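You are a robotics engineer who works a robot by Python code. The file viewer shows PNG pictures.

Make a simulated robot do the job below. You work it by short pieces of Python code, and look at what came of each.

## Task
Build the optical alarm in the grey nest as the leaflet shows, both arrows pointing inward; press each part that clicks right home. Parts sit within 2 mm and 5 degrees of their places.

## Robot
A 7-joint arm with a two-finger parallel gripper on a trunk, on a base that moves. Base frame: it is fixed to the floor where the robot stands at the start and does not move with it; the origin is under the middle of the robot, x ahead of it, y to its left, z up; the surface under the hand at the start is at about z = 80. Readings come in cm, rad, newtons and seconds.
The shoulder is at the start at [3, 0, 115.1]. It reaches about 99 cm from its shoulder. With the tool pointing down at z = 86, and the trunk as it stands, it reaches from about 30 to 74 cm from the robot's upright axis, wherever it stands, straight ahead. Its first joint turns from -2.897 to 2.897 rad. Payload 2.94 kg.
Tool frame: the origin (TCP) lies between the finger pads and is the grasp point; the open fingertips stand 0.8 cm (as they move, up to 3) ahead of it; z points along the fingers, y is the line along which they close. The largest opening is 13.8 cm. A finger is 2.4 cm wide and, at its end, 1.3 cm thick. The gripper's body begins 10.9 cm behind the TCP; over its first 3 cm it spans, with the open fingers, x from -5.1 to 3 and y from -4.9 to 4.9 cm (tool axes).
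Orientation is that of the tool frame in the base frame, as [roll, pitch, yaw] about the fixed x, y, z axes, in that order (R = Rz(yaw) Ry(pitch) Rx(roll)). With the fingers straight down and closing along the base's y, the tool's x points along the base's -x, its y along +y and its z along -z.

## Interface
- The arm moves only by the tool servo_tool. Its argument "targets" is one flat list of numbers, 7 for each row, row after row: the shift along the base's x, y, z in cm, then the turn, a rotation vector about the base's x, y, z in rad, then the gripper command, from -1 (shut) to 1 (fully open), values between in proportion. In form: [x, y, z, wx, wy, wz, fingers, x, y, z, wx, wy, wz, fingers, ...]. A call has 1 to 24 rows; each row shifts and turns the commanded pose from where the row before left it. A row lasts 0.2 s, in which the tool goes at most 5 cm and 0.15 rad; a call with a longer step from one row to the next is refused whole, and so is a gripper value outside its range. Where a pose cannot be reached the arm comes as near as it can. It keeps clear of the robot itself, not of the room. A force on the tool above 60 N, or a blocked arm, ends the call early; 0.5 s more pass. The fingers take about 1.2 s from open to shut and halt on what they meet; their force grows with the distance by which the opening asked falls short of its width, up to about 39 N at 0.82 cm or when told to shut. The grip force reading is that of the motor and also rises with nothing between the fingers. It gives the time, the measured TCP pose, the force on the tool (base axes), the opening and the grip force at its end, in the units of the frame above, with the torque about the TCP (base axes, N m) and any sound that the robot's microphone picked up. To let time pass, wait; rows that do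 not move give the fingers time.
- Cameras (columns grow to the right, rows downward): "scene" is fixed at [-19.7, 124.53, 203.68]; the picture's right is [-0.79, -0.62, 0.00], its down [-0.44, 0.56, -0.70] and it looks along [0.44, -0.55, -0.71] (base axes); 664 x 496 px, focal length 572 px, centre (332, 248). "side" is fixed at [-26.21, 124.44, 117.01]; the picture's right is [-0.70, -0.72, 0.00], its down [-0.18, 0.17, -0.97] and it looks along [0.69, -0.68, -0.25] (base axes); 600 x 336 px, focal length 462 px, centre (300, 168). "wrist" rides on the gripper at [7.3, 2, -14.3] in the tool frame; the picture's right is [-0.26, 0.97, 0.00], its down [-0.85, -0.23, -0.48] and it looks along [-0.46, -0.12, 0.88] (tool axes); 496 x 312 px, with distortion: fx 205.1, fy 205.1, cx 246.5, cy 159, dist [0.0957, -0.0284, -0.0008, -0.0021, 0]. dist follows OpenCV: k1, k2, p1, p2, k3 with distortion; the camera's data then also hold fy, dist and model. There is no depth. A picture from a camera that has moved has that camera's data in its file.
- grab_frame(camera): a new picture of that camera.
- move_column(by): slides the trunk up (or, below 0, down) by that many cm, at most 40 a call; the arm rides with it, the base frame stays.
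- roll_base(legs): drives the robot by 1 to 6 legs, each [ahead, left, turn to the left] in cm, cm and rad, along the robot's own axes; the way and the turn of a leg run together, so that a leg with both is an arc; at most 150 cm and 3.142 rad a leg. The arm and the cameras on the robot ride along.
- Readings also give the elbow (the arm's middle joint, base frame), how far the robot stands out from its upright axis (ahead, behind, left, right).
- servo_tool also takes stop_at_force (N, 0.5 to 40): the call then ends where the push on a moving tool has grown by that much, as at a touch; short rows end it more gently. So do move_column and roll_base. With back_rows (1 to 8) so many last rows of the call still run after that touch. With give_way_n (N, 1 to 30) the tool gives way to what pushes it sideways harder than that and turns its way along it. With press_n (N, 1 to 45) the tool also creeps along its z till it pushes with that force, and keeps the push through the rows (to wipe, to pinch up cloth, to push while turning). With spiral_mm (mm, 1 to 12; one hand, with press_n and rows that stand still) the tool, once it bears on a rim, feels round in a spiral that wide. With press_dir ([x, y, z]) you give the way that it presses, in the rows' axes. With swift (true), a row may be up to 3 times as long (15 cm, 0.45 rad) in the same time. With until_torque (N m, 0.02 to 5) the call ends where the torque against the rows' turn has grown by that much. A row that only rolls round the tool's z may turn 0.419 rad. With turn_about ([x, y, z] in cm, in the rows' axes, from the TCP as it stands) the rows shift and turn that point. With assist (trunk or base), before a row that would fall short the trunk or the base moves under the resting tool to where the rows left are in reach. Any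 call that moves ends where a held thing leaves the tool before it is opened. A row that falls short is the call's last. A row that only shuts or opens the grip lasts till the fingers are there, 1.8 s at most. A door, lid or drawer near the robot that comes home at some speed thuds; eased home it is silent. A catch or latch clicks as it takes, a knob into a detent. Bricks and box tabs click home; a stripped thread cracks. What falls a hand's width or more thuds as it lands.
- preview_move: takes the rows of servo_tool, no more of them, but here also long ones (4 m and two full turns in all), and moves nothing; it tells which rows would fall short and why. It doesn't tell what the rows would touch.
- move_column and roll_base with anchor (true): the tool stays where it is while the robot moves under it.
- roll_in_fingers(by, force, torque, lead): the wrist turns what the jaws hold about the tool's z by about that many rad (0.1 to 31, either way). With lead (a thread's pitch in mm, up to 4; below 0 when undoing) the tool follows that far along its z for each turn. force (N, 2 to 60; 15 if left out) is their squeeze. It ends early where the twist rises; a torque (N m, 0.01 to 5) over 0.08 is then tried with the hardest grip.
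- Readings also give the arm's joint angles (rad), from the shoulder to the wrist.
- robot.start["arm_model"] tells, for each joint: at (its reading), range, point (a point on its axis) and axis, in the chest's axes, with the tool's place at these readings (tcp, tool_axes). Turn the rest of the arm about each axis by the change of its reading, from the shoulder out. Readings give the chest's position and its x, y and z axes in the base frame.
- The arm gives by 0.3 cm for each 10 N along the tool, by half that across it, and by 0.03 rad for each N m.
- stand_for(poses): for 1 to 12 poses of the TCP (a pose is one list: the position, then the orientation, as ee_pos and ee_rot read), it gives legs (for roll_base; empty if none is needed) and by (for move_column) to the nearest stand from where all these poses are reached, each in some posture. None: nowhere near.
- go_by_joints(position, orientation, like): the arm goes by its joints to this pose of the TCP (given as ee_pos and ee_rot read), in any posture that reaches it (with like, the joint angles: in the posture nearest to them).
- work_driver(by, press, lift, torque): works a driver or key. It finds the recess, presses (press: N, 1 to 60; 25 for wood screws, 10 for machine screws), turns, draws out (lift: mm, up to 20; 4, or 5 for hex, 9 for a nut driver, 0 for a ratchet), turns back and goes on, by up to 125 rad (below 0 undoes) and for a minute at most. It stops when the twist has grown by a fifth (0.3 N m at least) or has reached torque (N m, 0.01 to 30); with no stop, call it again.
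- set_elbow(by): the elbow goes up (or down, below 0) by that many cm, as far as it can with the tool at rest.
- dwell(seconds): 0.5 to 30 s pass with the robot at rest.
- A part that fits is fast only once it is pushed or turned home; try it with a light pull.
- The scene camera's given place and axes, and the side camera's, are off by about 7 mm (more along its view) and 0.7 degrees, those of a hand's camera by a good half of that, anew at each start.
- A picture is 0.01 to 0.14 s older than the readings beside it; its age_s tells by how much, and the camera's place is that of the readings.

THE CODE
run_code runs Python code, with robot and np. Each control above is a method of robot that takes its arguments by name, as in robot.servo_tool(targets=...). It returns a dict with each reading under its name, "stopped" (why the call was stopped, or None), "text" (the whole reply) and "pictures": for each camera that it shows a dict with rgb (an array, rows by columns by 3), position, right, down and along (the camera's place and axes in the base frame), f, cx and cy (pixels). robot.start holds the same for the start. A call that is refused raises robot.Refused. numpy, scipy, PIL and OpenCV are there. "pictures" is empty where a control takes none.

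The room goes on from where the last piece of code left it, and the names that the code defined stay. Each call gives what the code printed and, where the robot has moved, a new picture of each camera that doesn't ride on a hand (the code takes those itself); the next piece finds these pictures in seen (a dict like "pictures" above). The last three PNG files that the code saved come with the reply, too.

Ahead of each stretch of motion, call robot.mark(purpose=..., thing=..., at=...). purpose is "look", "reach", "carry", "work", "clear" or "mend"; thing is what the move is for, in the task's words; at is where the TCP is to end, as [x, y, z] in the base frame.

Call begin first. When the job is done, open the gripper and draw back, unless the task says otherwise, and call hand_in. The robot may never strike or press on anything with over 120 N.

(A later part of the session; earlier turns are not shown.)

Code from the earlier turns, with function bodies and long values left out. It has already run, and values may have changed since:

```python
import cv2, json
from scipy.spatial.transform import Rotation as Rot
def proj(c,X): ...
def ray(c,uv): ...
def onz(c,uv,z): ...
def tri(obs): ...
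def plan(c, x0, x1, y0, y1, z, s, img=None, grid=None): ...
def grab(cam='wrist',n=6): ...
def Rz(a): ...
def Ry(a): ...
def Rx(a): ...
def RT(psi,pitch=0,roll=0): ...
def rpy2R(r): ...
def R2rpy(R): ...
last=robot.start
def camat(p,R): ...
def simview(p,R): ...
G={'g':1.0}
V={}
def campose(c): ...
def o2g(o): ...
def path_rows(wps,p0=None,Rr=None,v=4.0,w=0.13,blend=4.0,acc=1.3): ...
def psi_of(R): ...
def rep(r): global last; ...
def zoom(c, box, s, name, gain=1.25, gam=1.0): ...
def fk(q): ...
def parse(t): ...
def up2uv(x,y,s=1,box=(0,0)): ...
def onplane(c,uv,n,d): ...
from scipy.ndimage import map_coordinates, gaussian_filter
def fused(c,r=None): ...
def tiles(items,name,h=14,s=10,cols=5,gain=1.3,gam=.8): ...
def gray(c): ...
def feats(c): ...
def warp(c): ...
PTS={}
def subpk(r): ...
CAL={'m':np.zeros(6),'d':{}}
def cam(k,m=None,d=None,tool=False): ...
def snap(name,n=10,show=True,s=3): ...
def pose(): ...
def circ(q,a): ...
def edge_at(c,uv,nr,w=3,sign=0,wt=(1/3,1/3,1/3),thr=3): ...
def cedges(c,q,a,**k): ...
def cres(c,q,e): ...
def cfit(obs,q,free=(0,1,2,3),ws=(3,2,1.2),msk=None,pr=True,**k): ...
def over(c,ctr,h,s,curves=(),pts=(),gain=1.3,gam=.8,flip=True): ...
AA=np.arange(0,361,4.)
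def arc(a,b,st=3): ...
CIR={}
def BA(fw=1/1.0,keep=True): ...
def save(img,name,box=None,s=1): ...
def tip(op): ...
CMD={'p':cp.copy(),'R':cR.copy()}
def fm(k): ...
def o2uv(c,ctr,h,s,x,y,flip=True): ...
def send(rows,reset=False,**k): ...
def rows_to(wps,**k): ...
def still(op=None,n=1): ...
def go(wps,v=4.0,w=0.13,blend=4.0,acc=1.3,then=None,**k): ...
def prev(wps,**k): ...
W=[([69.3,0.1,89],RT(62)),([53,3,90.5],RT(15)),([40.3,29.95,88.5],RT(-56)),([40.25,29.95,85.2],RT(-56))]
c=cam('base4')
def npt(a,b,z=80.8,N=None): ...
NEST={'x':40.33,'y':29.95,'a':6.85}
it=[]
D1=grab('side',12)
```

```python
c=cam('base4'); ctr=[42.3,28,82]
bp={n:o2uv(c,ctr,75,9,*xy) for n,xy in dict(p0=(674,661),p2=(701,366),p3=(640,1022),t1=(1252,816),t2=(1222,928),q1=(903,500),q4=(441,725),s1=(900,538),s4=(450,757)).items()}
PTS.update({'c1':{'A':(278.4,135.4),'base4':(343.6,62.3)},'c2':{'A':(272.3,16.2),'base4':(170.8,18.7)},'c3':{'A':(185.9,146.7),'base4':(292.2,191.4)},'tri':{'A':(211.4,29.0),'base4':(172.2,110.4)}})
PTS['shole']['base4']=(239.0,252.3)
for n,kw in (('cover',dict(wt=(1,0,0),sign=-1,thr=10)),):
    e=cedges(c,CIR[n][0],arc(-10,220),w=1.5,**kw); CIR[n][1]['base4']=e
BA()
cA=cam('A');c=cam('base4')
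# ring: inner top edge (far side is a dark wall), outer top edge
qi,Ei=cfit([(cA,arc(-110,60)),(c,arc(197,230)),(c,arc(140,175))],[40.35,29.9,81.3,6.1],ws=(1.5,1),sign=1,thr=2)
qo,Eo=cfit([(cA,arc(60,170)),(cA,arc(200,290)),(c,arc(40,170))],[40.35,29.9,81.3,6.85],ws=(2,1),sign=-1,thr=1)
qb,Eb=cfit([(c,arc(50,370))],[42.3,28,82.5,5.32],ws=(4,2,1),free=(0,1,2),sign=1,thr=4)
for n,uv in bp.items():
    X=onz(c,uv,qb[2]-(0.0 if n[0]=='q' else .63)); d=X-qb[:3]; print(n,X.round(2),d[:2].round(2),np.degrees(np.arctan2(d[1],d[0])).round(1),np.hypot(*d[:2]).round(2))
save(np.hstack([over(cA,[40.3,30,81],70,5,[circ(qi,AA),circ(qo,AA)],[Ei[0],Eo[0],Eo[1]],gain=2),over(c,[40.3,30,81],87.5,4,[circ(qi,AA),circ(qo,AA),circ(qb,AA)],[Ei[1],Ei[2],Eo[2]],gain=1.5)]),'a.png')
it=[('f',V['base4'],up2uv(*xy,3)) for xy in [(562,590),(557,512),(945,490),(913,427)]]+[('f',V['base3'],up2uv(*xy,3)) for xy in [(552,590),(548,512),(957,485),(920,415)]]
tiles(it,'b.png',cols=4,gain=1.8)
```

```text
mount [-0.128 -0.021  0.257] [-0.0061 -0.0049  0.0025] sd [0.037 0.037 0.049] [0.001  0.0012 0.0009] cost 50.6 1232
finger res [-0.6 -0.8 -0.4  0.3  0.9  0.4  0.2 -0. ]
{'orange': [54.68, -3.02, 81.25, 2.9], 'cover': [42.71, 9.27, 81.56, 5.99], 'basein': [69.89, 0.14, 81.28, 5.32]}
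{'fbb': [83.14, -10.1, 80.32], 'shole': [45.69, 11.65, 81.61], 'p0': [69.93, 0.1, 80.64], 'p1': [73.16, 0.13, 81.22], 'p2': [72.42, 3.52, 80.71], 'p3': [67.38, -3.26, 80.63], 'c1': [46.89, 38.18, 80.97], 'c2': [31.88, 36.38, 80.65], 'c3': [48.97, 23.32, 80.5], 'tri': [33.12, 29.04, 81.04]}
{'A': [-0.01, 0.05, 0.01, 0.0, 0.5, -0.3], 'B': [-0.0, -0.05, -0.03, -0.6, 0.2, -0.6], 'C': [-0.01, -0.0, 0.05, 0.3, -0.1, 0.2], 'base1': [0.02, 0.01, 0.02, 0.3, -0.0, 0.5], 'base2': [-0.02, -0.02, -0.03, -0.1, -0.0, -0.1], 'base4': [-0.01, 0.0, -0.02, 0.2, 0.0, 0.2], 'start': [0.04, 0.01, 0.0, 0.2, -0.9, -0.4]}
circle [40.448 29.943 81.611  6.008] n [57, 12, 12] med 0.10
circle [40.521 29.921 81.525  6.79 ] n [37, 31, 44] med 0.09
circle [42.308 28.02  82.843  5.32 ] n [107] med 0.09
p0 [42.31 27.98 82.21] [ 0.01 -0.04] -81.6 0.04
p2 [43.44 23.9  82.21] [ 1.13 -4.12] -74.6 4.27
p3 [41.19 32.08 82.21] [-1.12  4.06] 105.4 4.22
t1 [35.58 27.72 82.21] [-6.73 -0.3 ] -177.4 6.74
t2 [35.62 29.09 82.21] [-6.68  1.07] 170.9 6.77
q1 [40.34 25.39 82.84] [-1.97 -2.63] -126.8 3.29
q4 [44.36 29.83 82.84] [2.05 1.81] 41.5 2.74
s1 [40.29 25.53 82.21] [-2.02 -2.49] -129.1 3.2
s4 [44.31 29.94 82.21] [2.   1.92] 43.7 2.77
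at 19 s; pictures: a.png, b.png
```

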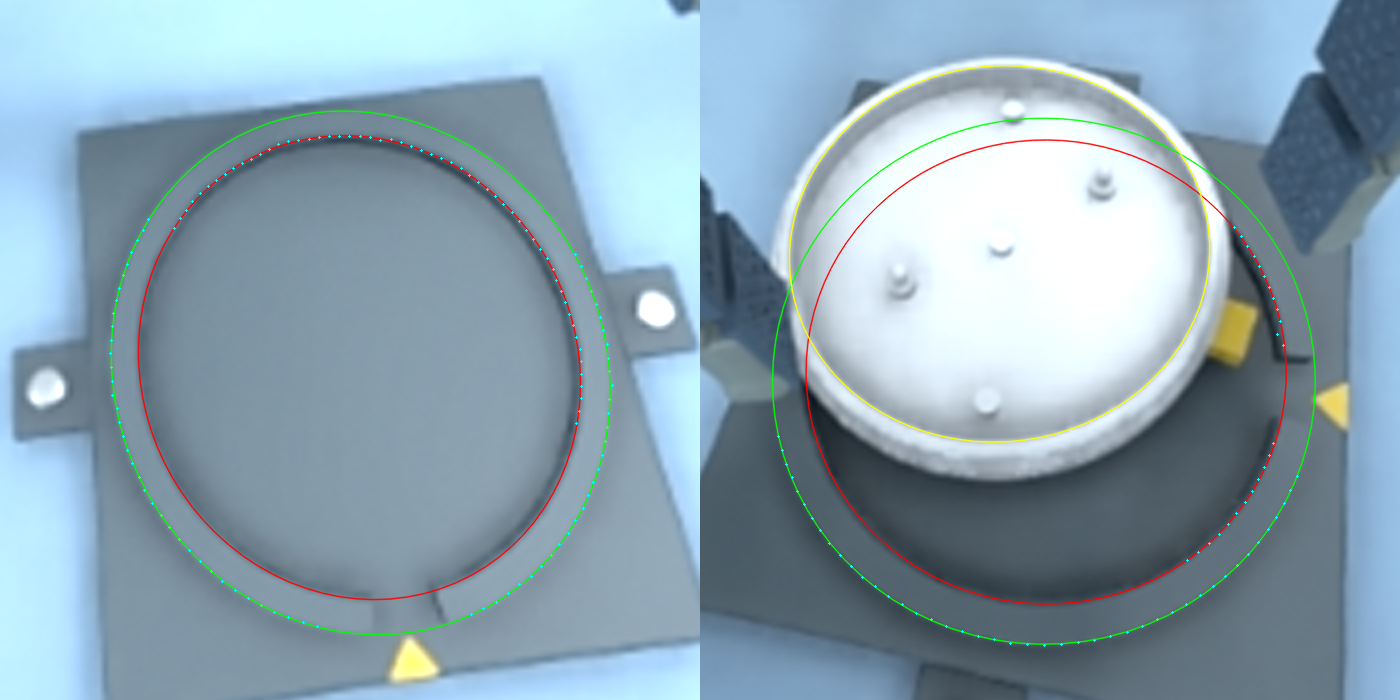

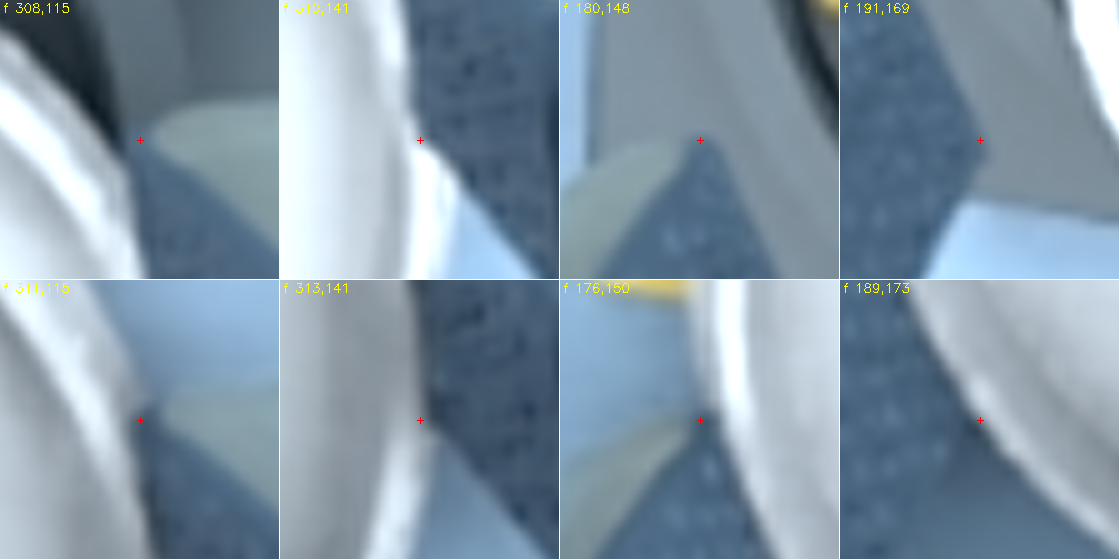

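```python
NEST.update(x=40.49,y=29.93)
tc=cam('base4',tool=True)
for uv,y in [((307.6,114.3),5.34),((309.4,141.3),5.34),((181,147),-5.34),((192,170.5),-5.34)]:
    print(onplane(tc,np.array(uv,float),[1,0,0],1.2 if uv[1] in(114.3,147) else -1.2).round(2),tip(10.68))
robot.mark(purpose='mend',thing='white base that slipped onto the nest ring',at=[42.3,28,83.65])
go([([42.25,28.0,85.6],RT(-60),12.8),([42.25,28.0,83.62],RT(-60),12.8)],v=2.5)
c=snap('base5')
qb,Eb=cfit([(c,arc(50,370)),(cam('base4'),arc(50,370))],qb,ws=(2,1),sign=1,thr=4)
```

```text
[1.2  5.48 2.05] 2.155104266646796
[-1.2   5.36  2.09] 2.155104266646796
[ 1.2  -5.4   2.16] 2.155104266646796
[-1.2  -5.37  2.03] 2.155104266646796
t 20.1 stop None | p [42.19 28.09 83.59] read [42.16, 28.03, 83.58] psi -59.78 z [-0.0046 -0.0021 -1.    ] F [-0.3, 0.6, -0.5] T [0.01, 0.06, -0.02] op 12.81 gf 0.1 
  q [-0.674, 0.757, -0.066, 1.838, 0.089, 0.552, 1.592]
  > joints allow a turn about the tool's z of: [2.094, -5.585]
  meas-cmd [-0.06  0.09 -0.03] [-0.0021  0.0046  0.0038]
circle [42.257 28.139 83.003  5.263] n [107, 107] med 0.20
at 20 s; pictures: scene, side, w.png
```

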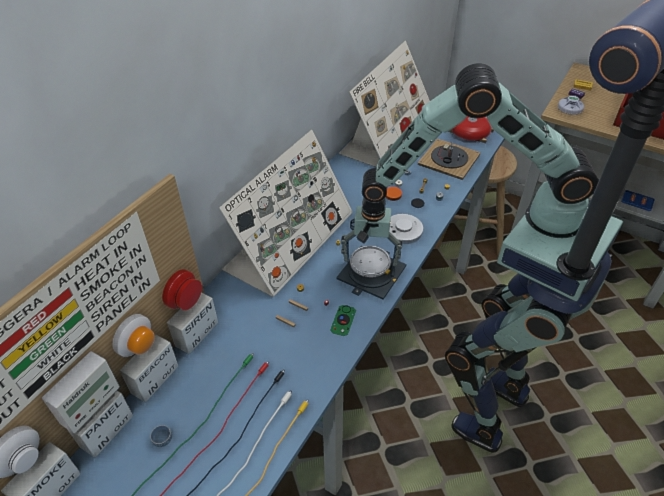

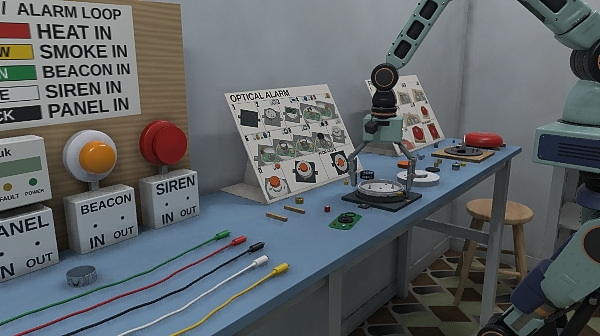

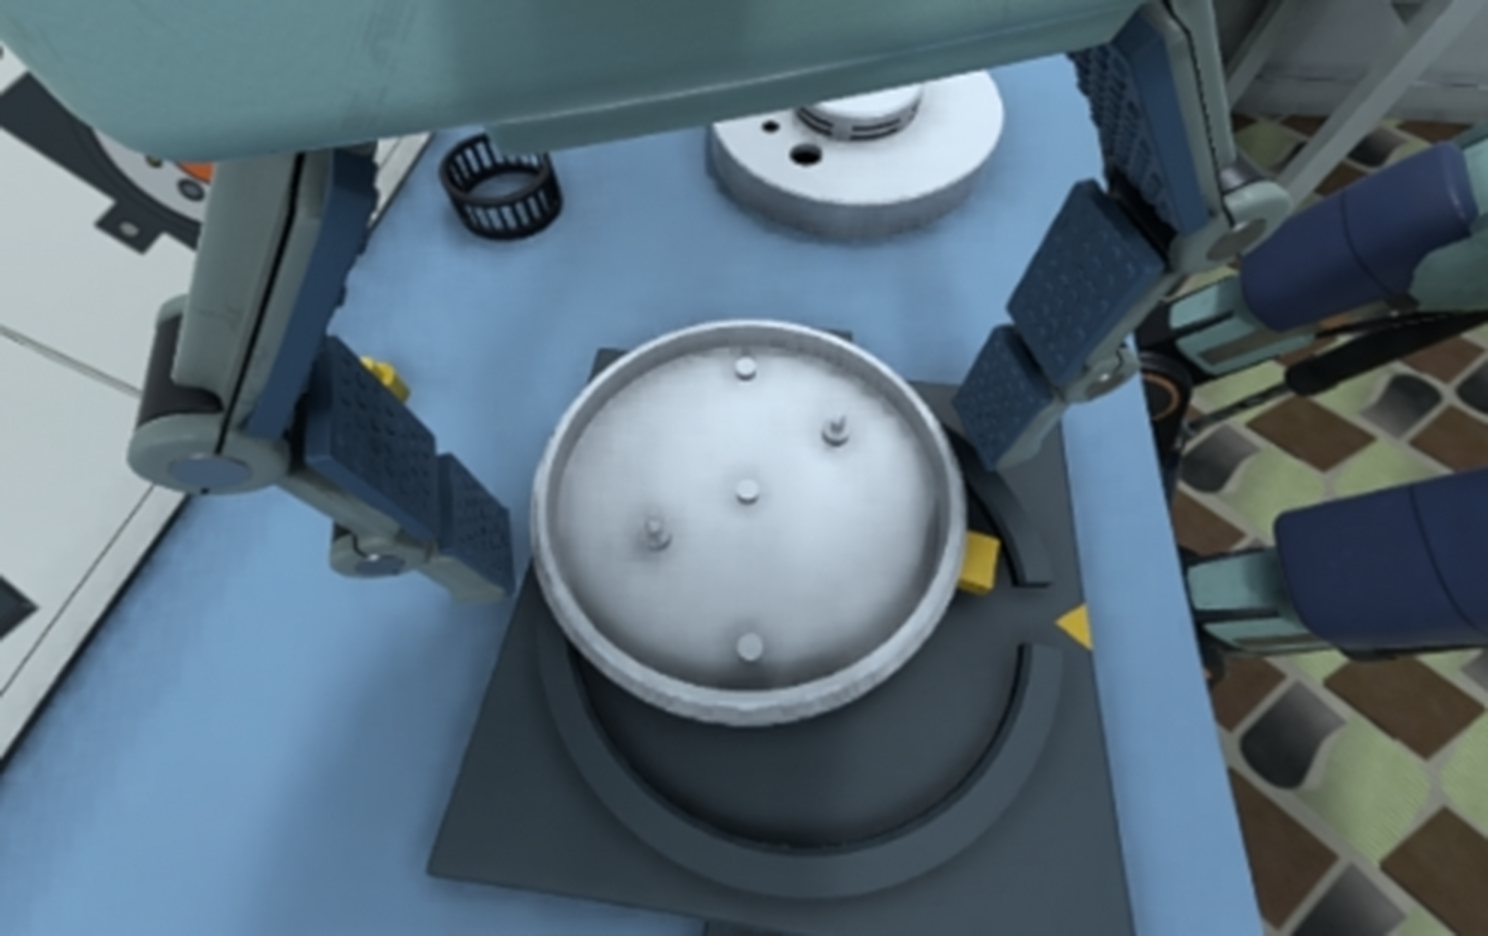

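```python
send(still(11.45,2)); c=snap('base6',show=False)
qb,_=cfit([(c,AA)],[42.3,28,82.84,5.32],ws=(3,2,1),free=(0,1,2),sign=1,thr=4)
qn,_=cfit([(c,arc(50,170))],[40.5,29.92,81.55,6.79],ws=(3,2,1),free=(0,1),sign=-1,thr=1)
p,R=c['p'],c['R']
off=qb[:2]-p[:2]; print('offset in hand',off)
tgt=qn[:2]-Rz(9.9)[:2,:2]@off
d=tgt-p[:2]; print(d)
assert 11.6<last['opening']<12.1
robot.mark(purpose='mend',thing='white base into the grey nest',at=[float(tgt[0]),float(tgt[1]),83.4])
P0=CMD['p'].copy()
go([(P0+[d[0]*.1,d[1]*.1,.2],None),(P0+[d[0],d[1],.2],Rz(9.9)@CMD['R'])],v=1.0,w=.06,acc=.5)
c=snap('base7')
qb,_=cfit([(c,AA)],[40.5,29.9,83.04,5.32],ws=(3,2,1),free=(0,1,2),sign=1,thr=4)
qn,_=cfit([(c,arc(70,170))],[40.5,29.92,81.55,6.79],ws=(2,1),free=(0,1),sign=-1,thr=1)
save(np.hstack([plan(c,31,38,25.5,32.5,z,100,img=c['rgb']*1.8,grid=1) for z in (81.55,82.35)]),'a.png')
```

```text
t 20.9 stop None | p [42.19 28.09 83.6 ] read [42.16, 28.03, 83.59] psi -59.78 z [-0.0046 -0.002  -1.    ] F [0.7, 0.3, 0.5] T [0.0, 0.01, 0.0] op 11.78 gf 11.8 
  q [-0.674, 0.757, -0.066, 1.84, 0.089, 0.552, 1.592]
  > mean force: [-0.01, -0.05, -0.11]
  > joints allow a turn about the tool's z of: [2.094, -5.585]
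  meas-cmd [-0.06  0.09 -0.02] [-0.002   0.0046  0.0038]
circle [42.224 28.055 82.853  5.32 ] n [91] med 0.10
circle [40.487 29.972 81.55   6.79 ] n [41] med 0.10
offset in hand [ 0.03339792 -0.03047314]
[-1.74157426  1.91055721]
t 22.3 stop None | p [40.46 29.92 83.72] read [40.44, 29.92, 83.68] psi -50.11 z [ 1.2e-03 -3.0e-04 -1.0e+00] F [-0.8, 0.0, -0.1] T [0.01, 0.03, 0.01] op 11.78 gf 11.7 
  q [-0.702, 0.749, -0.033, 1.854, 0.042, 0.539, 1.517]
  > joints allow a turn about the tool's z of: [2.269, -5.411]
  meas-cmd [-0.05  0.01 -0.1 ] [-0.0003 -0.0012 -0.0001]
circle [40.508 29.897 82.977  5.32 ] n [91] med 0.09
circle [40.503 29.885 81.55   6.79 ] n [33] med 0.12
at 22 s; pictures: scene, side, w.png, a.png
```

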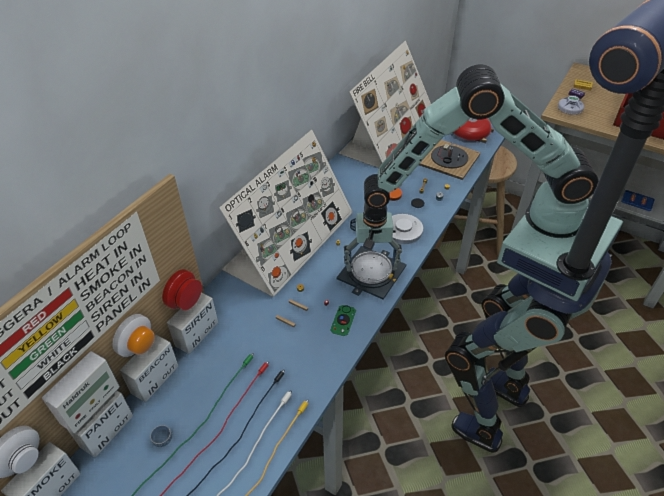

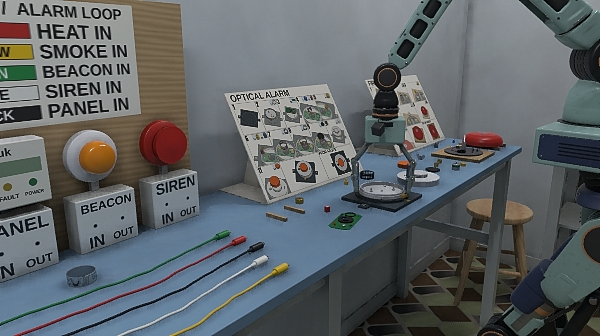

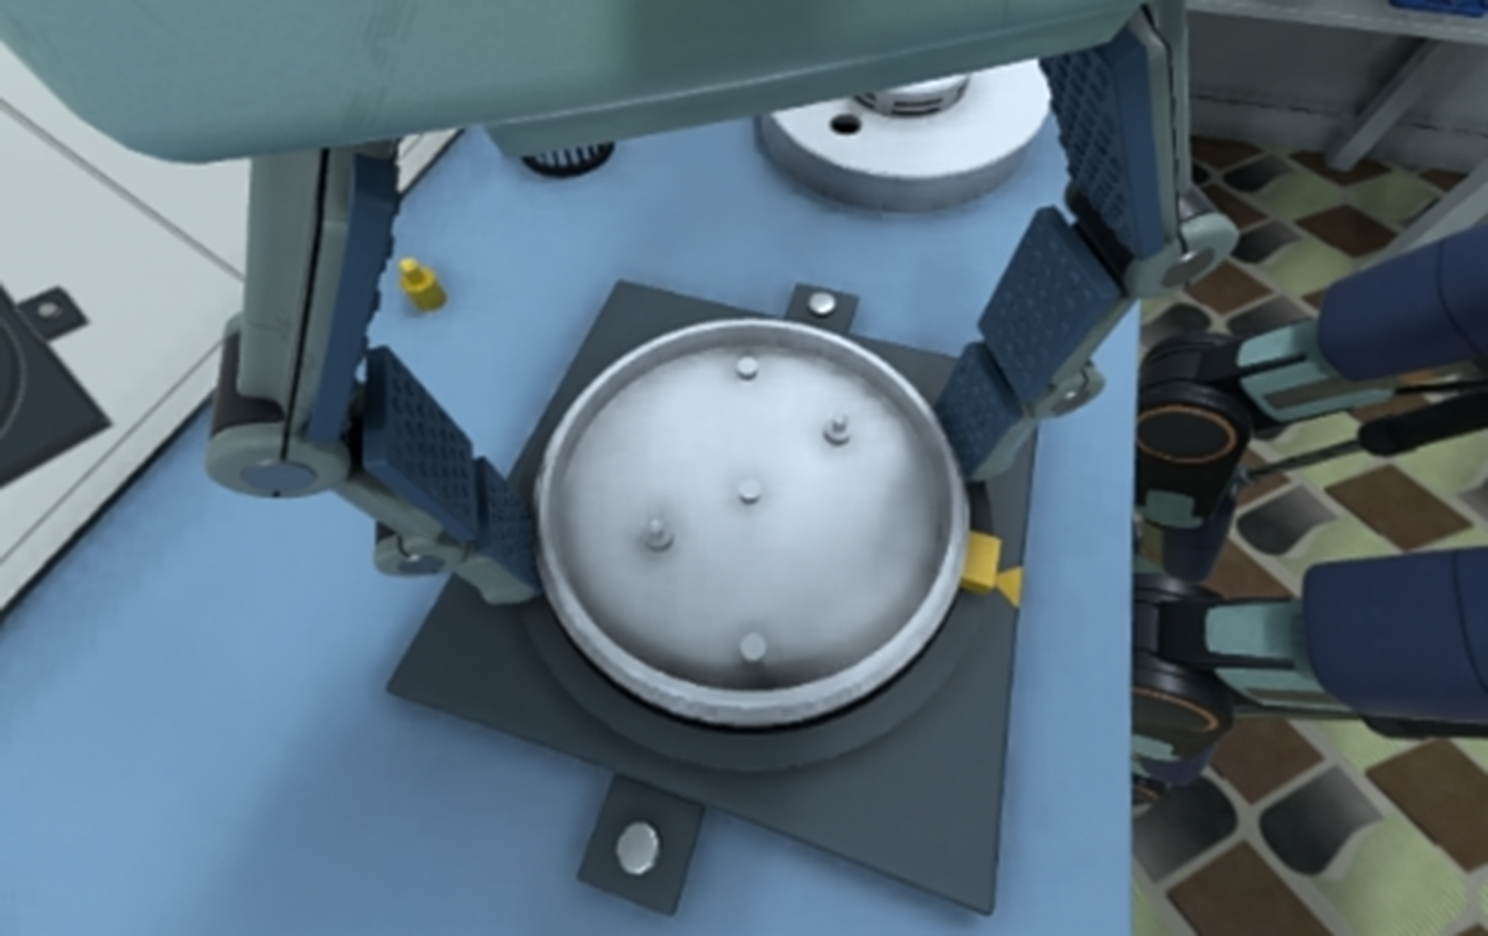

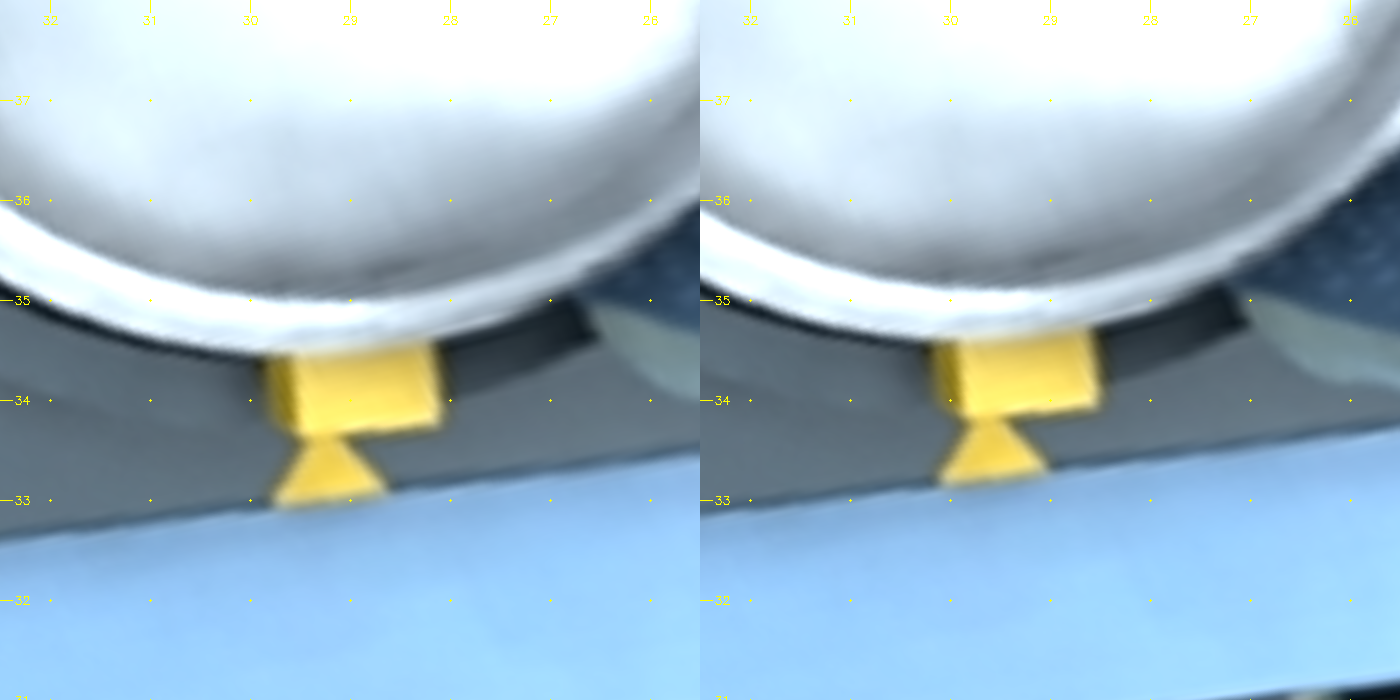

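```python
robot.mark(purpose='carry',thing='white base into the grey nest',at=[40.5,29.9,83.3])
g=G['g']
send([[0,0,-.15,0,0,np.radians(.5),g],[0,0,-.15,0,0,0,g],[0,0,-.12,0,0,0,g],[0,0,-.1,0,0,0,g]],stop_at_force=5)
c=snap('base8',show=False)
qb,_=cfit([(c,AA)],[40.5,29.9,82.55,5.32],ws=(3,2,1),free=(0,1,2),sign=1,thr=4)
robot.mark(purpose='clear',thing='white base',at=[40.5,29.9,83.3])
send(still(12.6,1)); c=snap('base9')
qb,_=cfit([(c,AA)],[40.5,29.9,82.3,5.32],ws=(3,2,1),free=(0,1,2),sign=1,thr=4)
D1=grab('side',12); save(cv2.resize(D1['rgb'][160:215,335:430]*1.4,None,fx=15,fy=15,interpolation=cv2.INTER_CUBIC),'c.png')
```

```text
t 23.2 stop None | p [40.54 30.   83.36] read [40.59, 29.98, 83.27] psi -49.58 z [ 7.0e-04 -1.8e-03 -1.0e+00] F [0.8, 0.1, 3.2] T [-0.12, 0.18, 0.0] op 11.78 gf 11.4 
  q [-0.7, 0.757, -0.031, 1.85, 0.04, 0.534, 1.508]
  > joints allow a turn about the tool's z of: [2.269, -5.411]
  meas-cmd [0.04 0.09 0.06] [-0.0018 -0.0007  0.0004]
circle [40.592 29.977 82.621  5.32 ] n [91] med 0.01
t 23.8 stop None | p [40.57 30.01 83.31] read [40.58, 29.94, 83.38] psi -49.59 z [ 1.e-04 -5.e-04 -1.e+00] F [0.0, -0.3, -0.5] T [-0.02, 0.0, -0.01] op 12.59 gf 0.0 
  q [-0.7, 0.759, -0.031, 1.85, 0.04, 0.534, 1.508]
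  > mean force: [0.05, -0.25, 1.42]
  > joints allow a turn about the tool's z of: [2.269, -5.411]
  meas-cmd [0.06 0.1  0.01] [-0.0005 -0.0001  0.0003]
circle [40.61  29.967 82.316  5.32 ] n [91] med 0.01
at 24 s; pictures: scene, side, w.png, c.png
```

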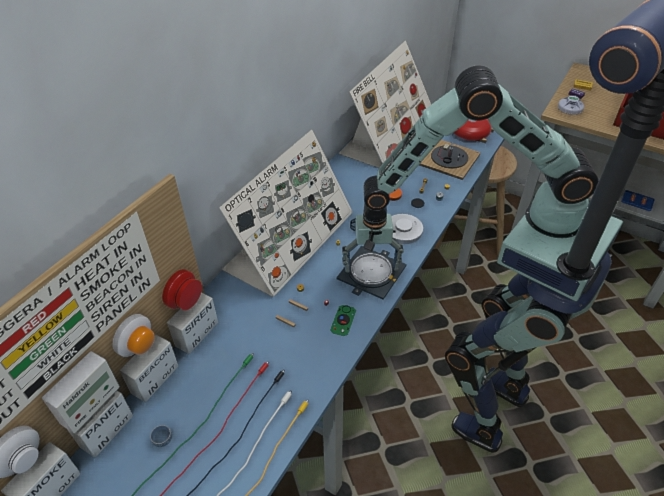

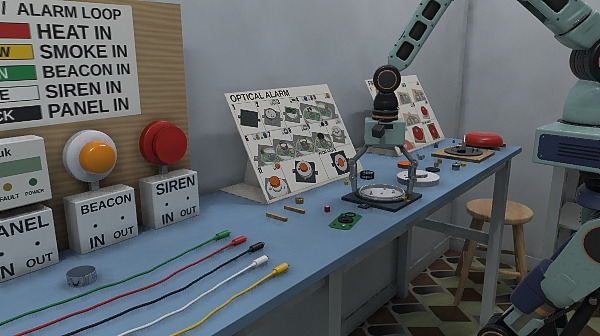

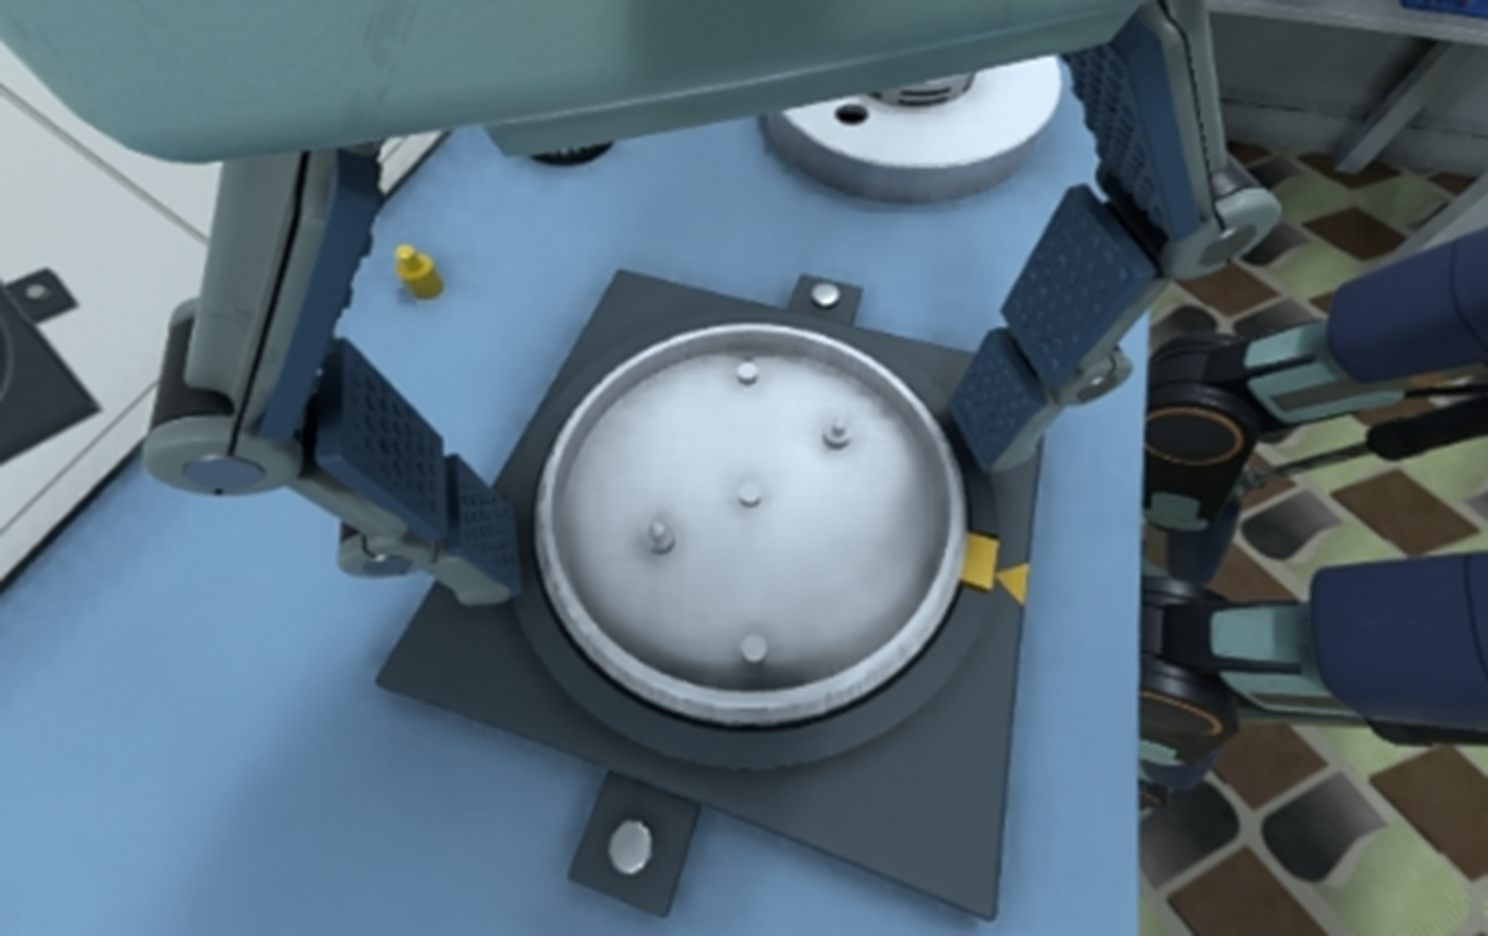

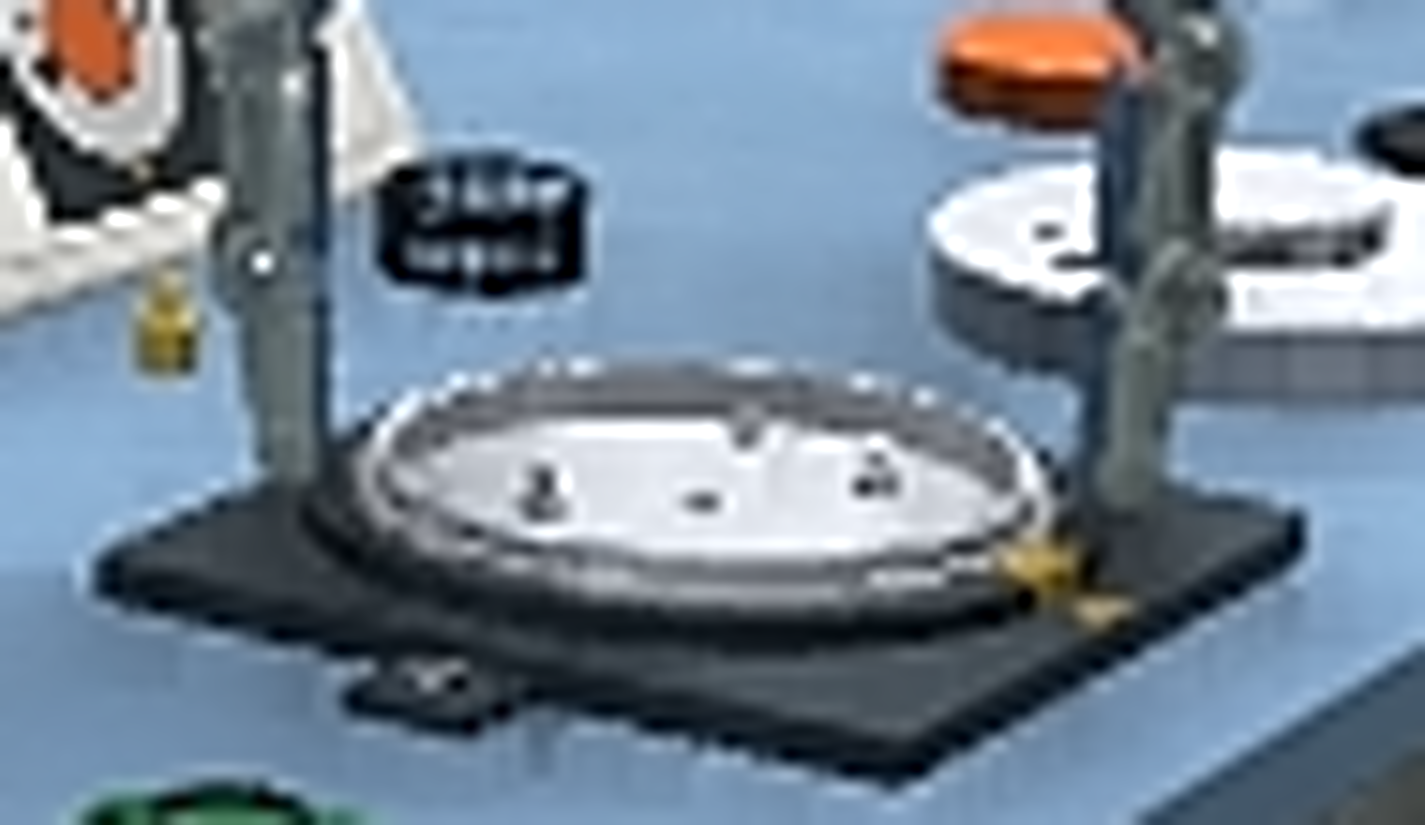

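```python
robot.mark(purpose='reach',thing='green circuit board',at=[36.4,49.0,83.1])
go([([40.5,30.3,88],None,12.0),([36.4,49.0,88.5],RT(-69.2),6.8),([36.4,49.0,85.0],RT(-69.2),6.8)])
c=snap('pcb1',14)
save(over(c,[36.4,49,80.3],80,8.5,gain=1.6),'a.png')
save(np.hstack([plan(cam(k),31,42,43,55,80.25,60,img=V[k]['rgb']*1.6,grid=1) for k in('pcb1','A')]),'b.png')
```

```text
t 26.1 stop None | p [36.49 49.12 84.94] read [36.5, 49.05, 85.03] psi -69.00 z [ 0.001   0.0017 -1.    ] F [-0.8, 0.9, 0.7] T [-0.01, -0.01, 0.01] op 6.82 gf 0.1 
  q [-1.052, 0.953, -0.129, 1.363, 0.143, 0.834, 2.086]
  > joints allow a turn about the tool's z of: [1.396, -5.76]
  meas-cmd [ 0.09  0.12 -0.06] [ 0.0017 -0.001   0.0036]
at 26 s; pictures: scene, side, w.png, a.png, b.png
```

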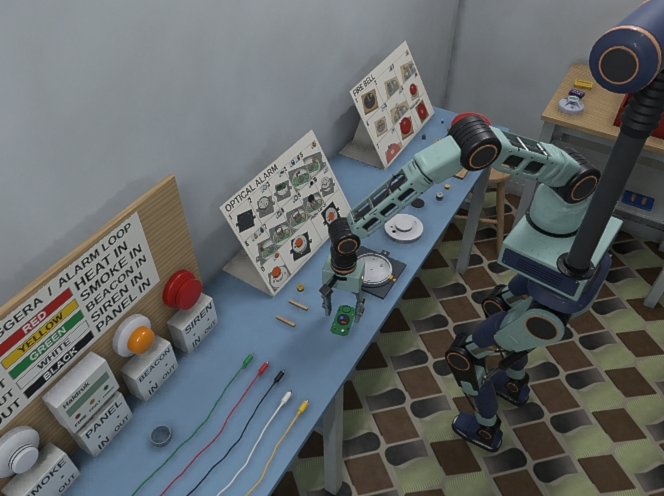

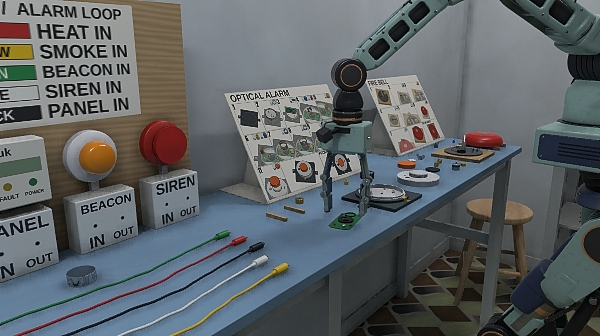

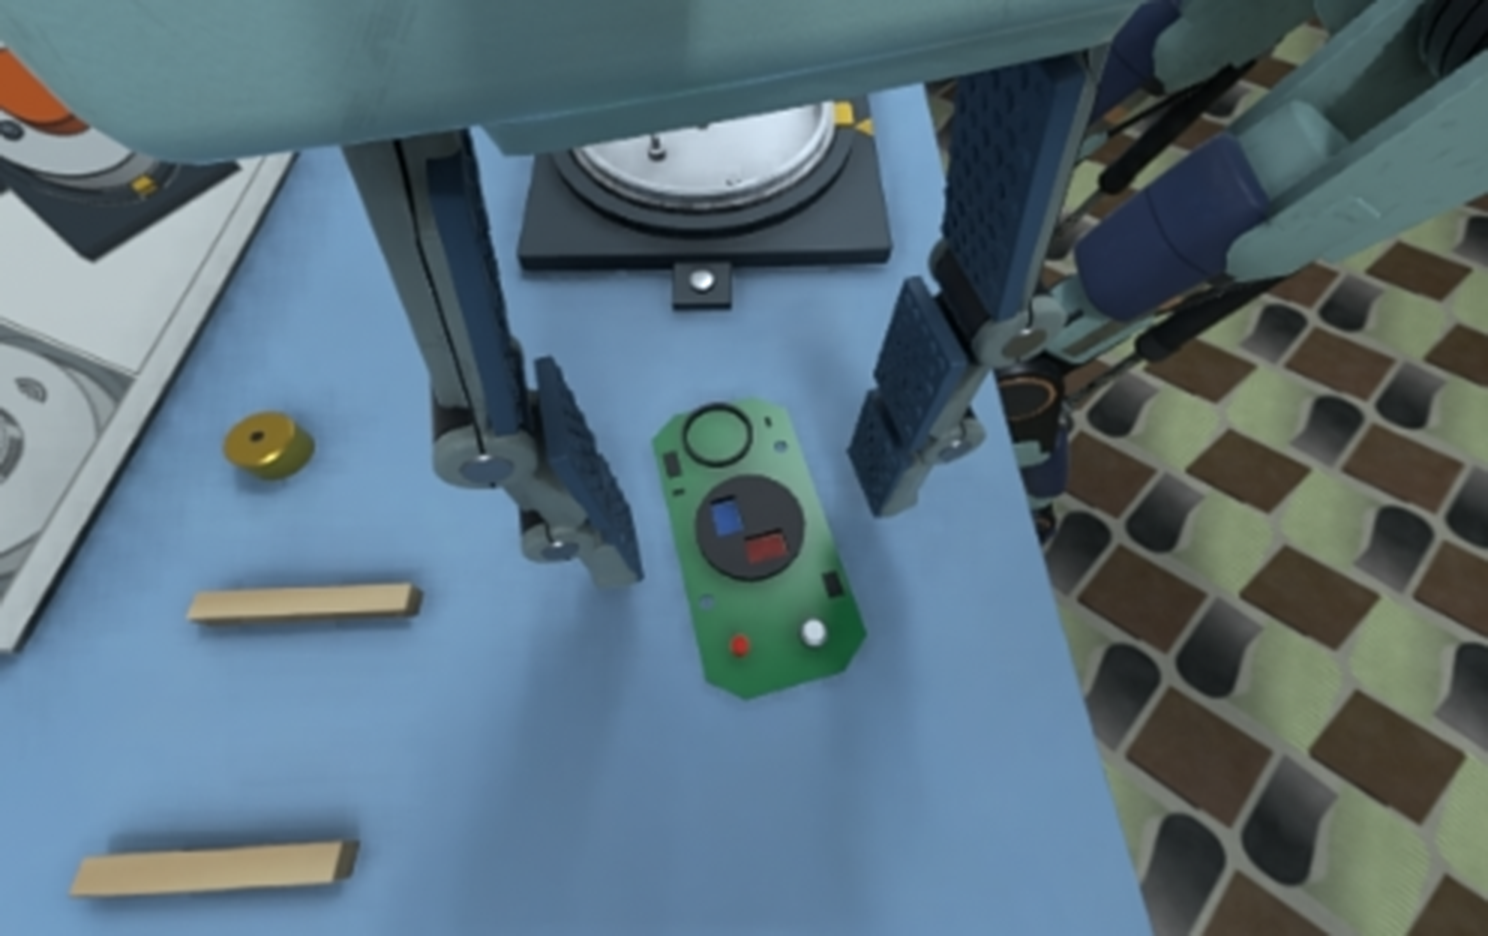

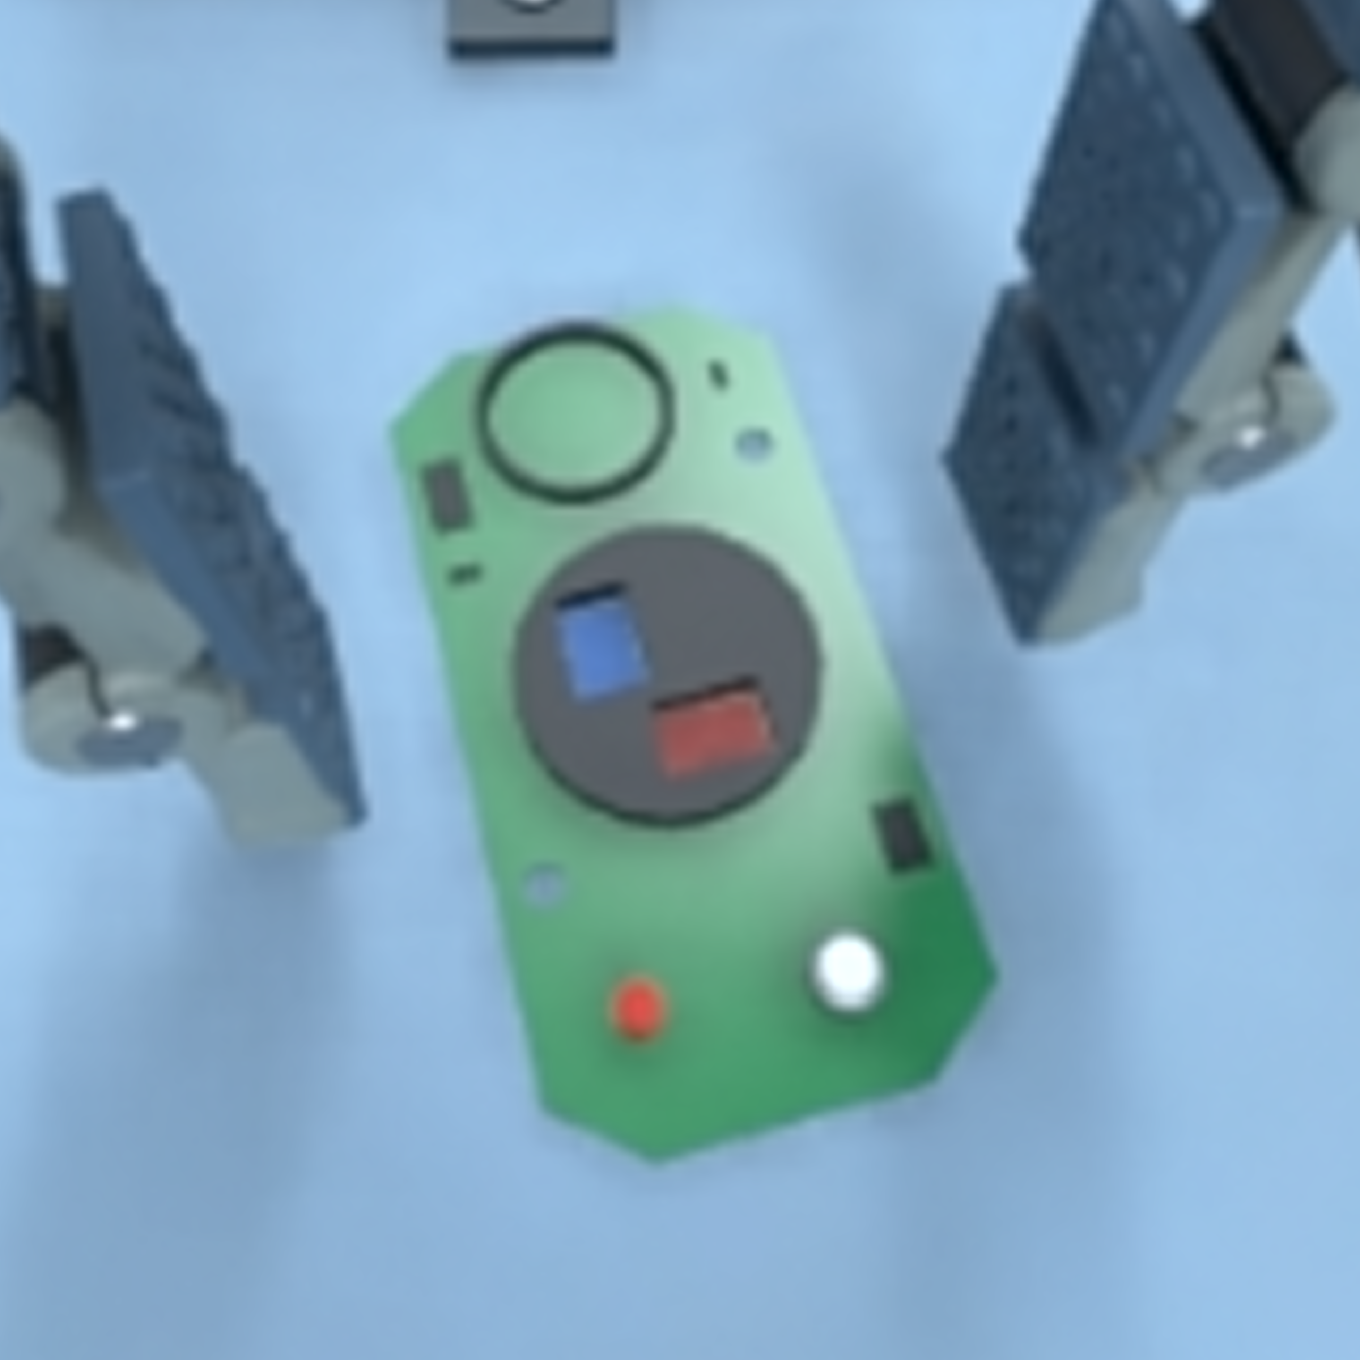

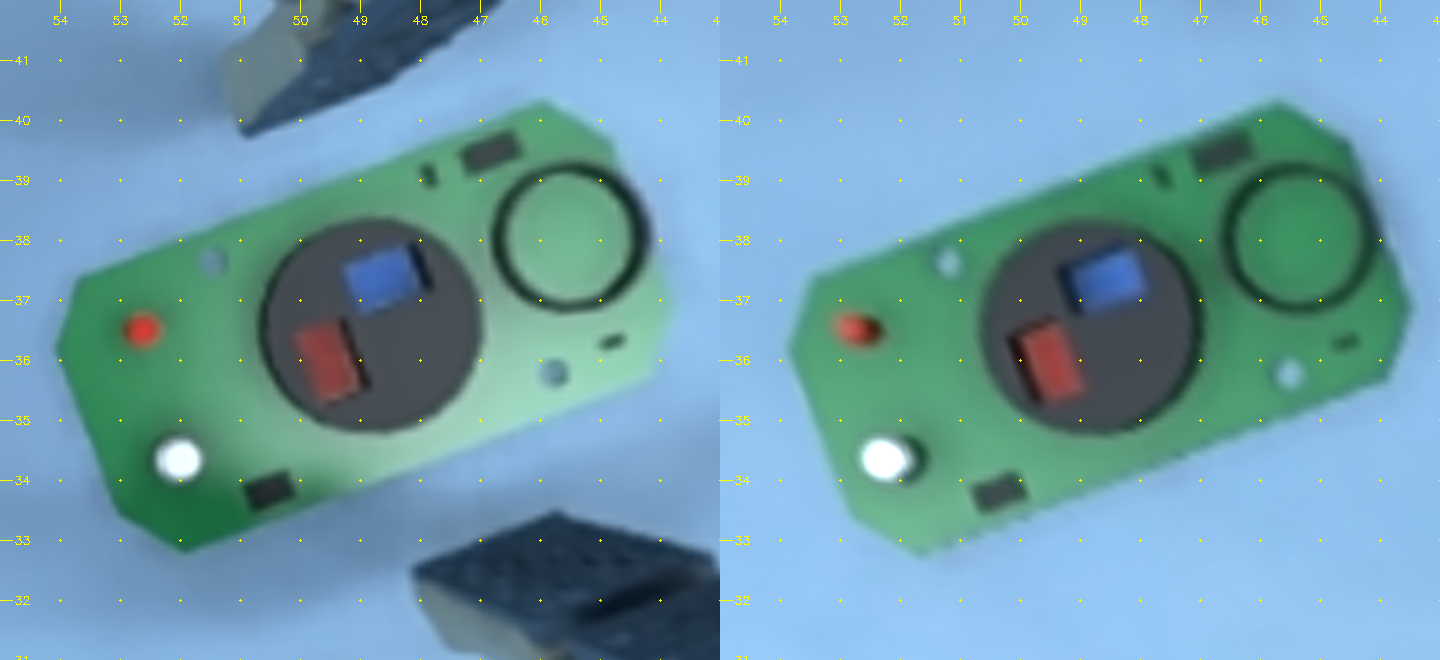

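```python
c=cam('base3'); cfit([(c,AA)],[69.9,.1,81.28,5.32],ws=(2,1),free=(0,1,2),sign=1,thr=4); print(c['p'])
def centroid(c,uv,h,wt,frac=.5):
    uv=np.array(uv,float); g=np.float32(c['rgb'])@np.array(wt,np.float32)
    for i in range(3):
        t=np.arange(-h,h+.01,.25);U,W_=np.meshgrid(uv[0]+t,uv[1]+t);P_=map_coordinates(g,[W_,U],order=3,mode='nearest');rr=np.hypot(U-uv[0],W_-uv[1])
        bg=np.median(P_[(rr>h*.8)&(rr<=h)]);pk=P_[rr<h*.7].max();w=np.clip((P_-bg)/(pk-bg)-frac+.15,0,.3)*(rr<=h)
        uv=np.array([(U*w).sum(),(W_*w).sum()])/w.sum()
    return uv
for n,X in (('h1',[37.62,51.35,80.1]),('h2',[35.78,45.63,80.1])):
    PTS[n]={k:centroid(cam(k),proj(cam(k),X),4.5,(0,-1,1)) for k in('A','pcb1')}
for n,X in (('k1',[33.8,50.42,80.15]),('k2',[39.45,46.75,80.15])):
    PTS[n]={k:centroid(cam(k),proj(cam(k),X),7,(0,-1,0)) for k in('A','pcb1')}
ks=['A','base4','base5','base7','base9','pcb1']
q,E=cfit([(cam(k),np.r_[arc(60,170,5),arc(200,290,5)] if k=='A' else arc(45,170,4)) for k in ks],[40.52,29.92,81.55,6.79],ws=(2,1.3),sign=-1,thr=1); CIR['ring']=(q,dict(zip(ks,E)))
ks=['base9','pcb1']
q,E=cfit([(cam('base9'),AA),(cam('pcb1'),arc(30,170,4))],[40.58,29.95,82.32,5.32],ws=(2,1.3),sign=1,thr=3); CIR['basein2']=(q,dict(zip(ks,E)))
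ks=['base4','base5']
q,E=cfit([(cam(k),arc(50,370,5)) for k in ks],[42.28,28.05,82.85,5.32],ws=(2,1.3),sign=1,thr=3); CIR['basein3']=(q,dict(zip(ks,E)))
PTS['bhole']={k:centroid(cam(k),proj(cam(k),[43.9,13.05,81.5]),7,(-1,0,0)) for k in('A','base4','base5','base7','base9')}
PTS['shole']['base5']=centroid(cam('base5'),proj(cam('base5'),CAL['X']['shole']),4.5,(-1,0,0))
BA()
it=[]
for k in ('pcb1','base9','base7'):
    for lab,X in [('c1',npt(7.5,7.5,81)),('c2',npt(-7.5,7.5,81)),('c3',npt(7.5,-7.5,81)),('s',npt(0,8.7,80.7)),('s2',npt(0,-8.7,80.7))]: it.append((lab,cam(k),proj(cam(k),X)))
it+=[('f',V['pcb1'],up2uv(*xy,3)) for xy in [(643,578),(630,508),(880,518),(848,453)]]
tiles(it,'a.png')
```

```text
circle [70.017  0.148 81.244  5.32 ] n [89] med 0.08
[70.01809539  0.12766571 82.72351705]
circle [40.551 29.906 81.417  6.82 ] n [42, 32, 32, 30, 30, 32] med 0.20
circle [40.633 29.912 82.195  5.363] n [91, 31] med 0.09
circle [42.259 28.135 82.995  5.267] n [65, 65] med 0.20
mount [-0.127 -0.018  0.264] [-0.0063 -0.0053  0.0029] sd [0.031 0.033 0.049] [0.001  0.001  0.0008] cost 86.3 1734
finger res [-0.6 -0.9 -0.4  0.3  0.8  0.4  0.1  0. ]
{'orange': [54.68, -3.0, 81.24, 2.9], 'cover': [42.71, 9.28, 81.55, 5.99], 'basein': [69.9, 0.15, 81.27, 5.32], 'ring': [40.54, 29.92, 81.45, 6.81], 'basein2': [40.54, 29.91, 82.2, 5.35], 'basein3': [42.33, 28.01, 82.78, 5.34]}
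{'fbb': [83.15, -10.1, 80.3], 'shole': [45.7, 11.66, 81.61], 'p0': [69.93, 0.11, 80.63], 'p1': [73.17, 0.14, 81.2], 'p2': [72.43, 3.53, 80.7], 'p3': [67.39, -3.25, 80.62], 'c1': [46.91, 38.2, 80.94], 'c2': [31.87, 36.4, 80.56], 'c3': [48.98, 23.33, 80.48], 'tri': [33.12, 29.04, 80.98], 'h1': [37.89, 51.49, 80.51], 'h2': [35.76, 45.63, 79.99], 'k1': [33.77, 50.46, 80.07], 'k2': [39.28, 46.52, 79.96], 'bhole': [43.91, 13.04, 81.68]}
{'A': [-0.02, 0.05, 0.02, 0.0, 0.6, 0.2], 'B': [-0.0, -0.05, -0.02, -0.6, 0.2, -0.6], 'C': [-0.01, -0.0, 0.05, 0.2, -0.1, 0.2], 'base1': [0.03, 0.01, 0.02, 0.3, -0.1, 0.6], 'base2': [-0.01, -0.02, -0.04, -0.1, -0.0, -0.0], 'base4': [-0.01, 0.03, -0.01, 0.2, 0.0, 0.3], 'base5': [0.04, -0.04, 0.0, -0.3, -0.2, -0.2], 'base7': [0.02, 0.06, 0.0, 0.1, -0.0, -0.1], 'base9': [-0.09, -0.02, -0.03, 0.1, 0.1, -0.1], 'pcb1': [-0.01, -0.02, 0.01, -0.1, -0.0, -0.7], 'start': [0.03, 0.02, 0.0, 0.2, -0.7, -0.3]}
at 26 s; pictures: a.png
```

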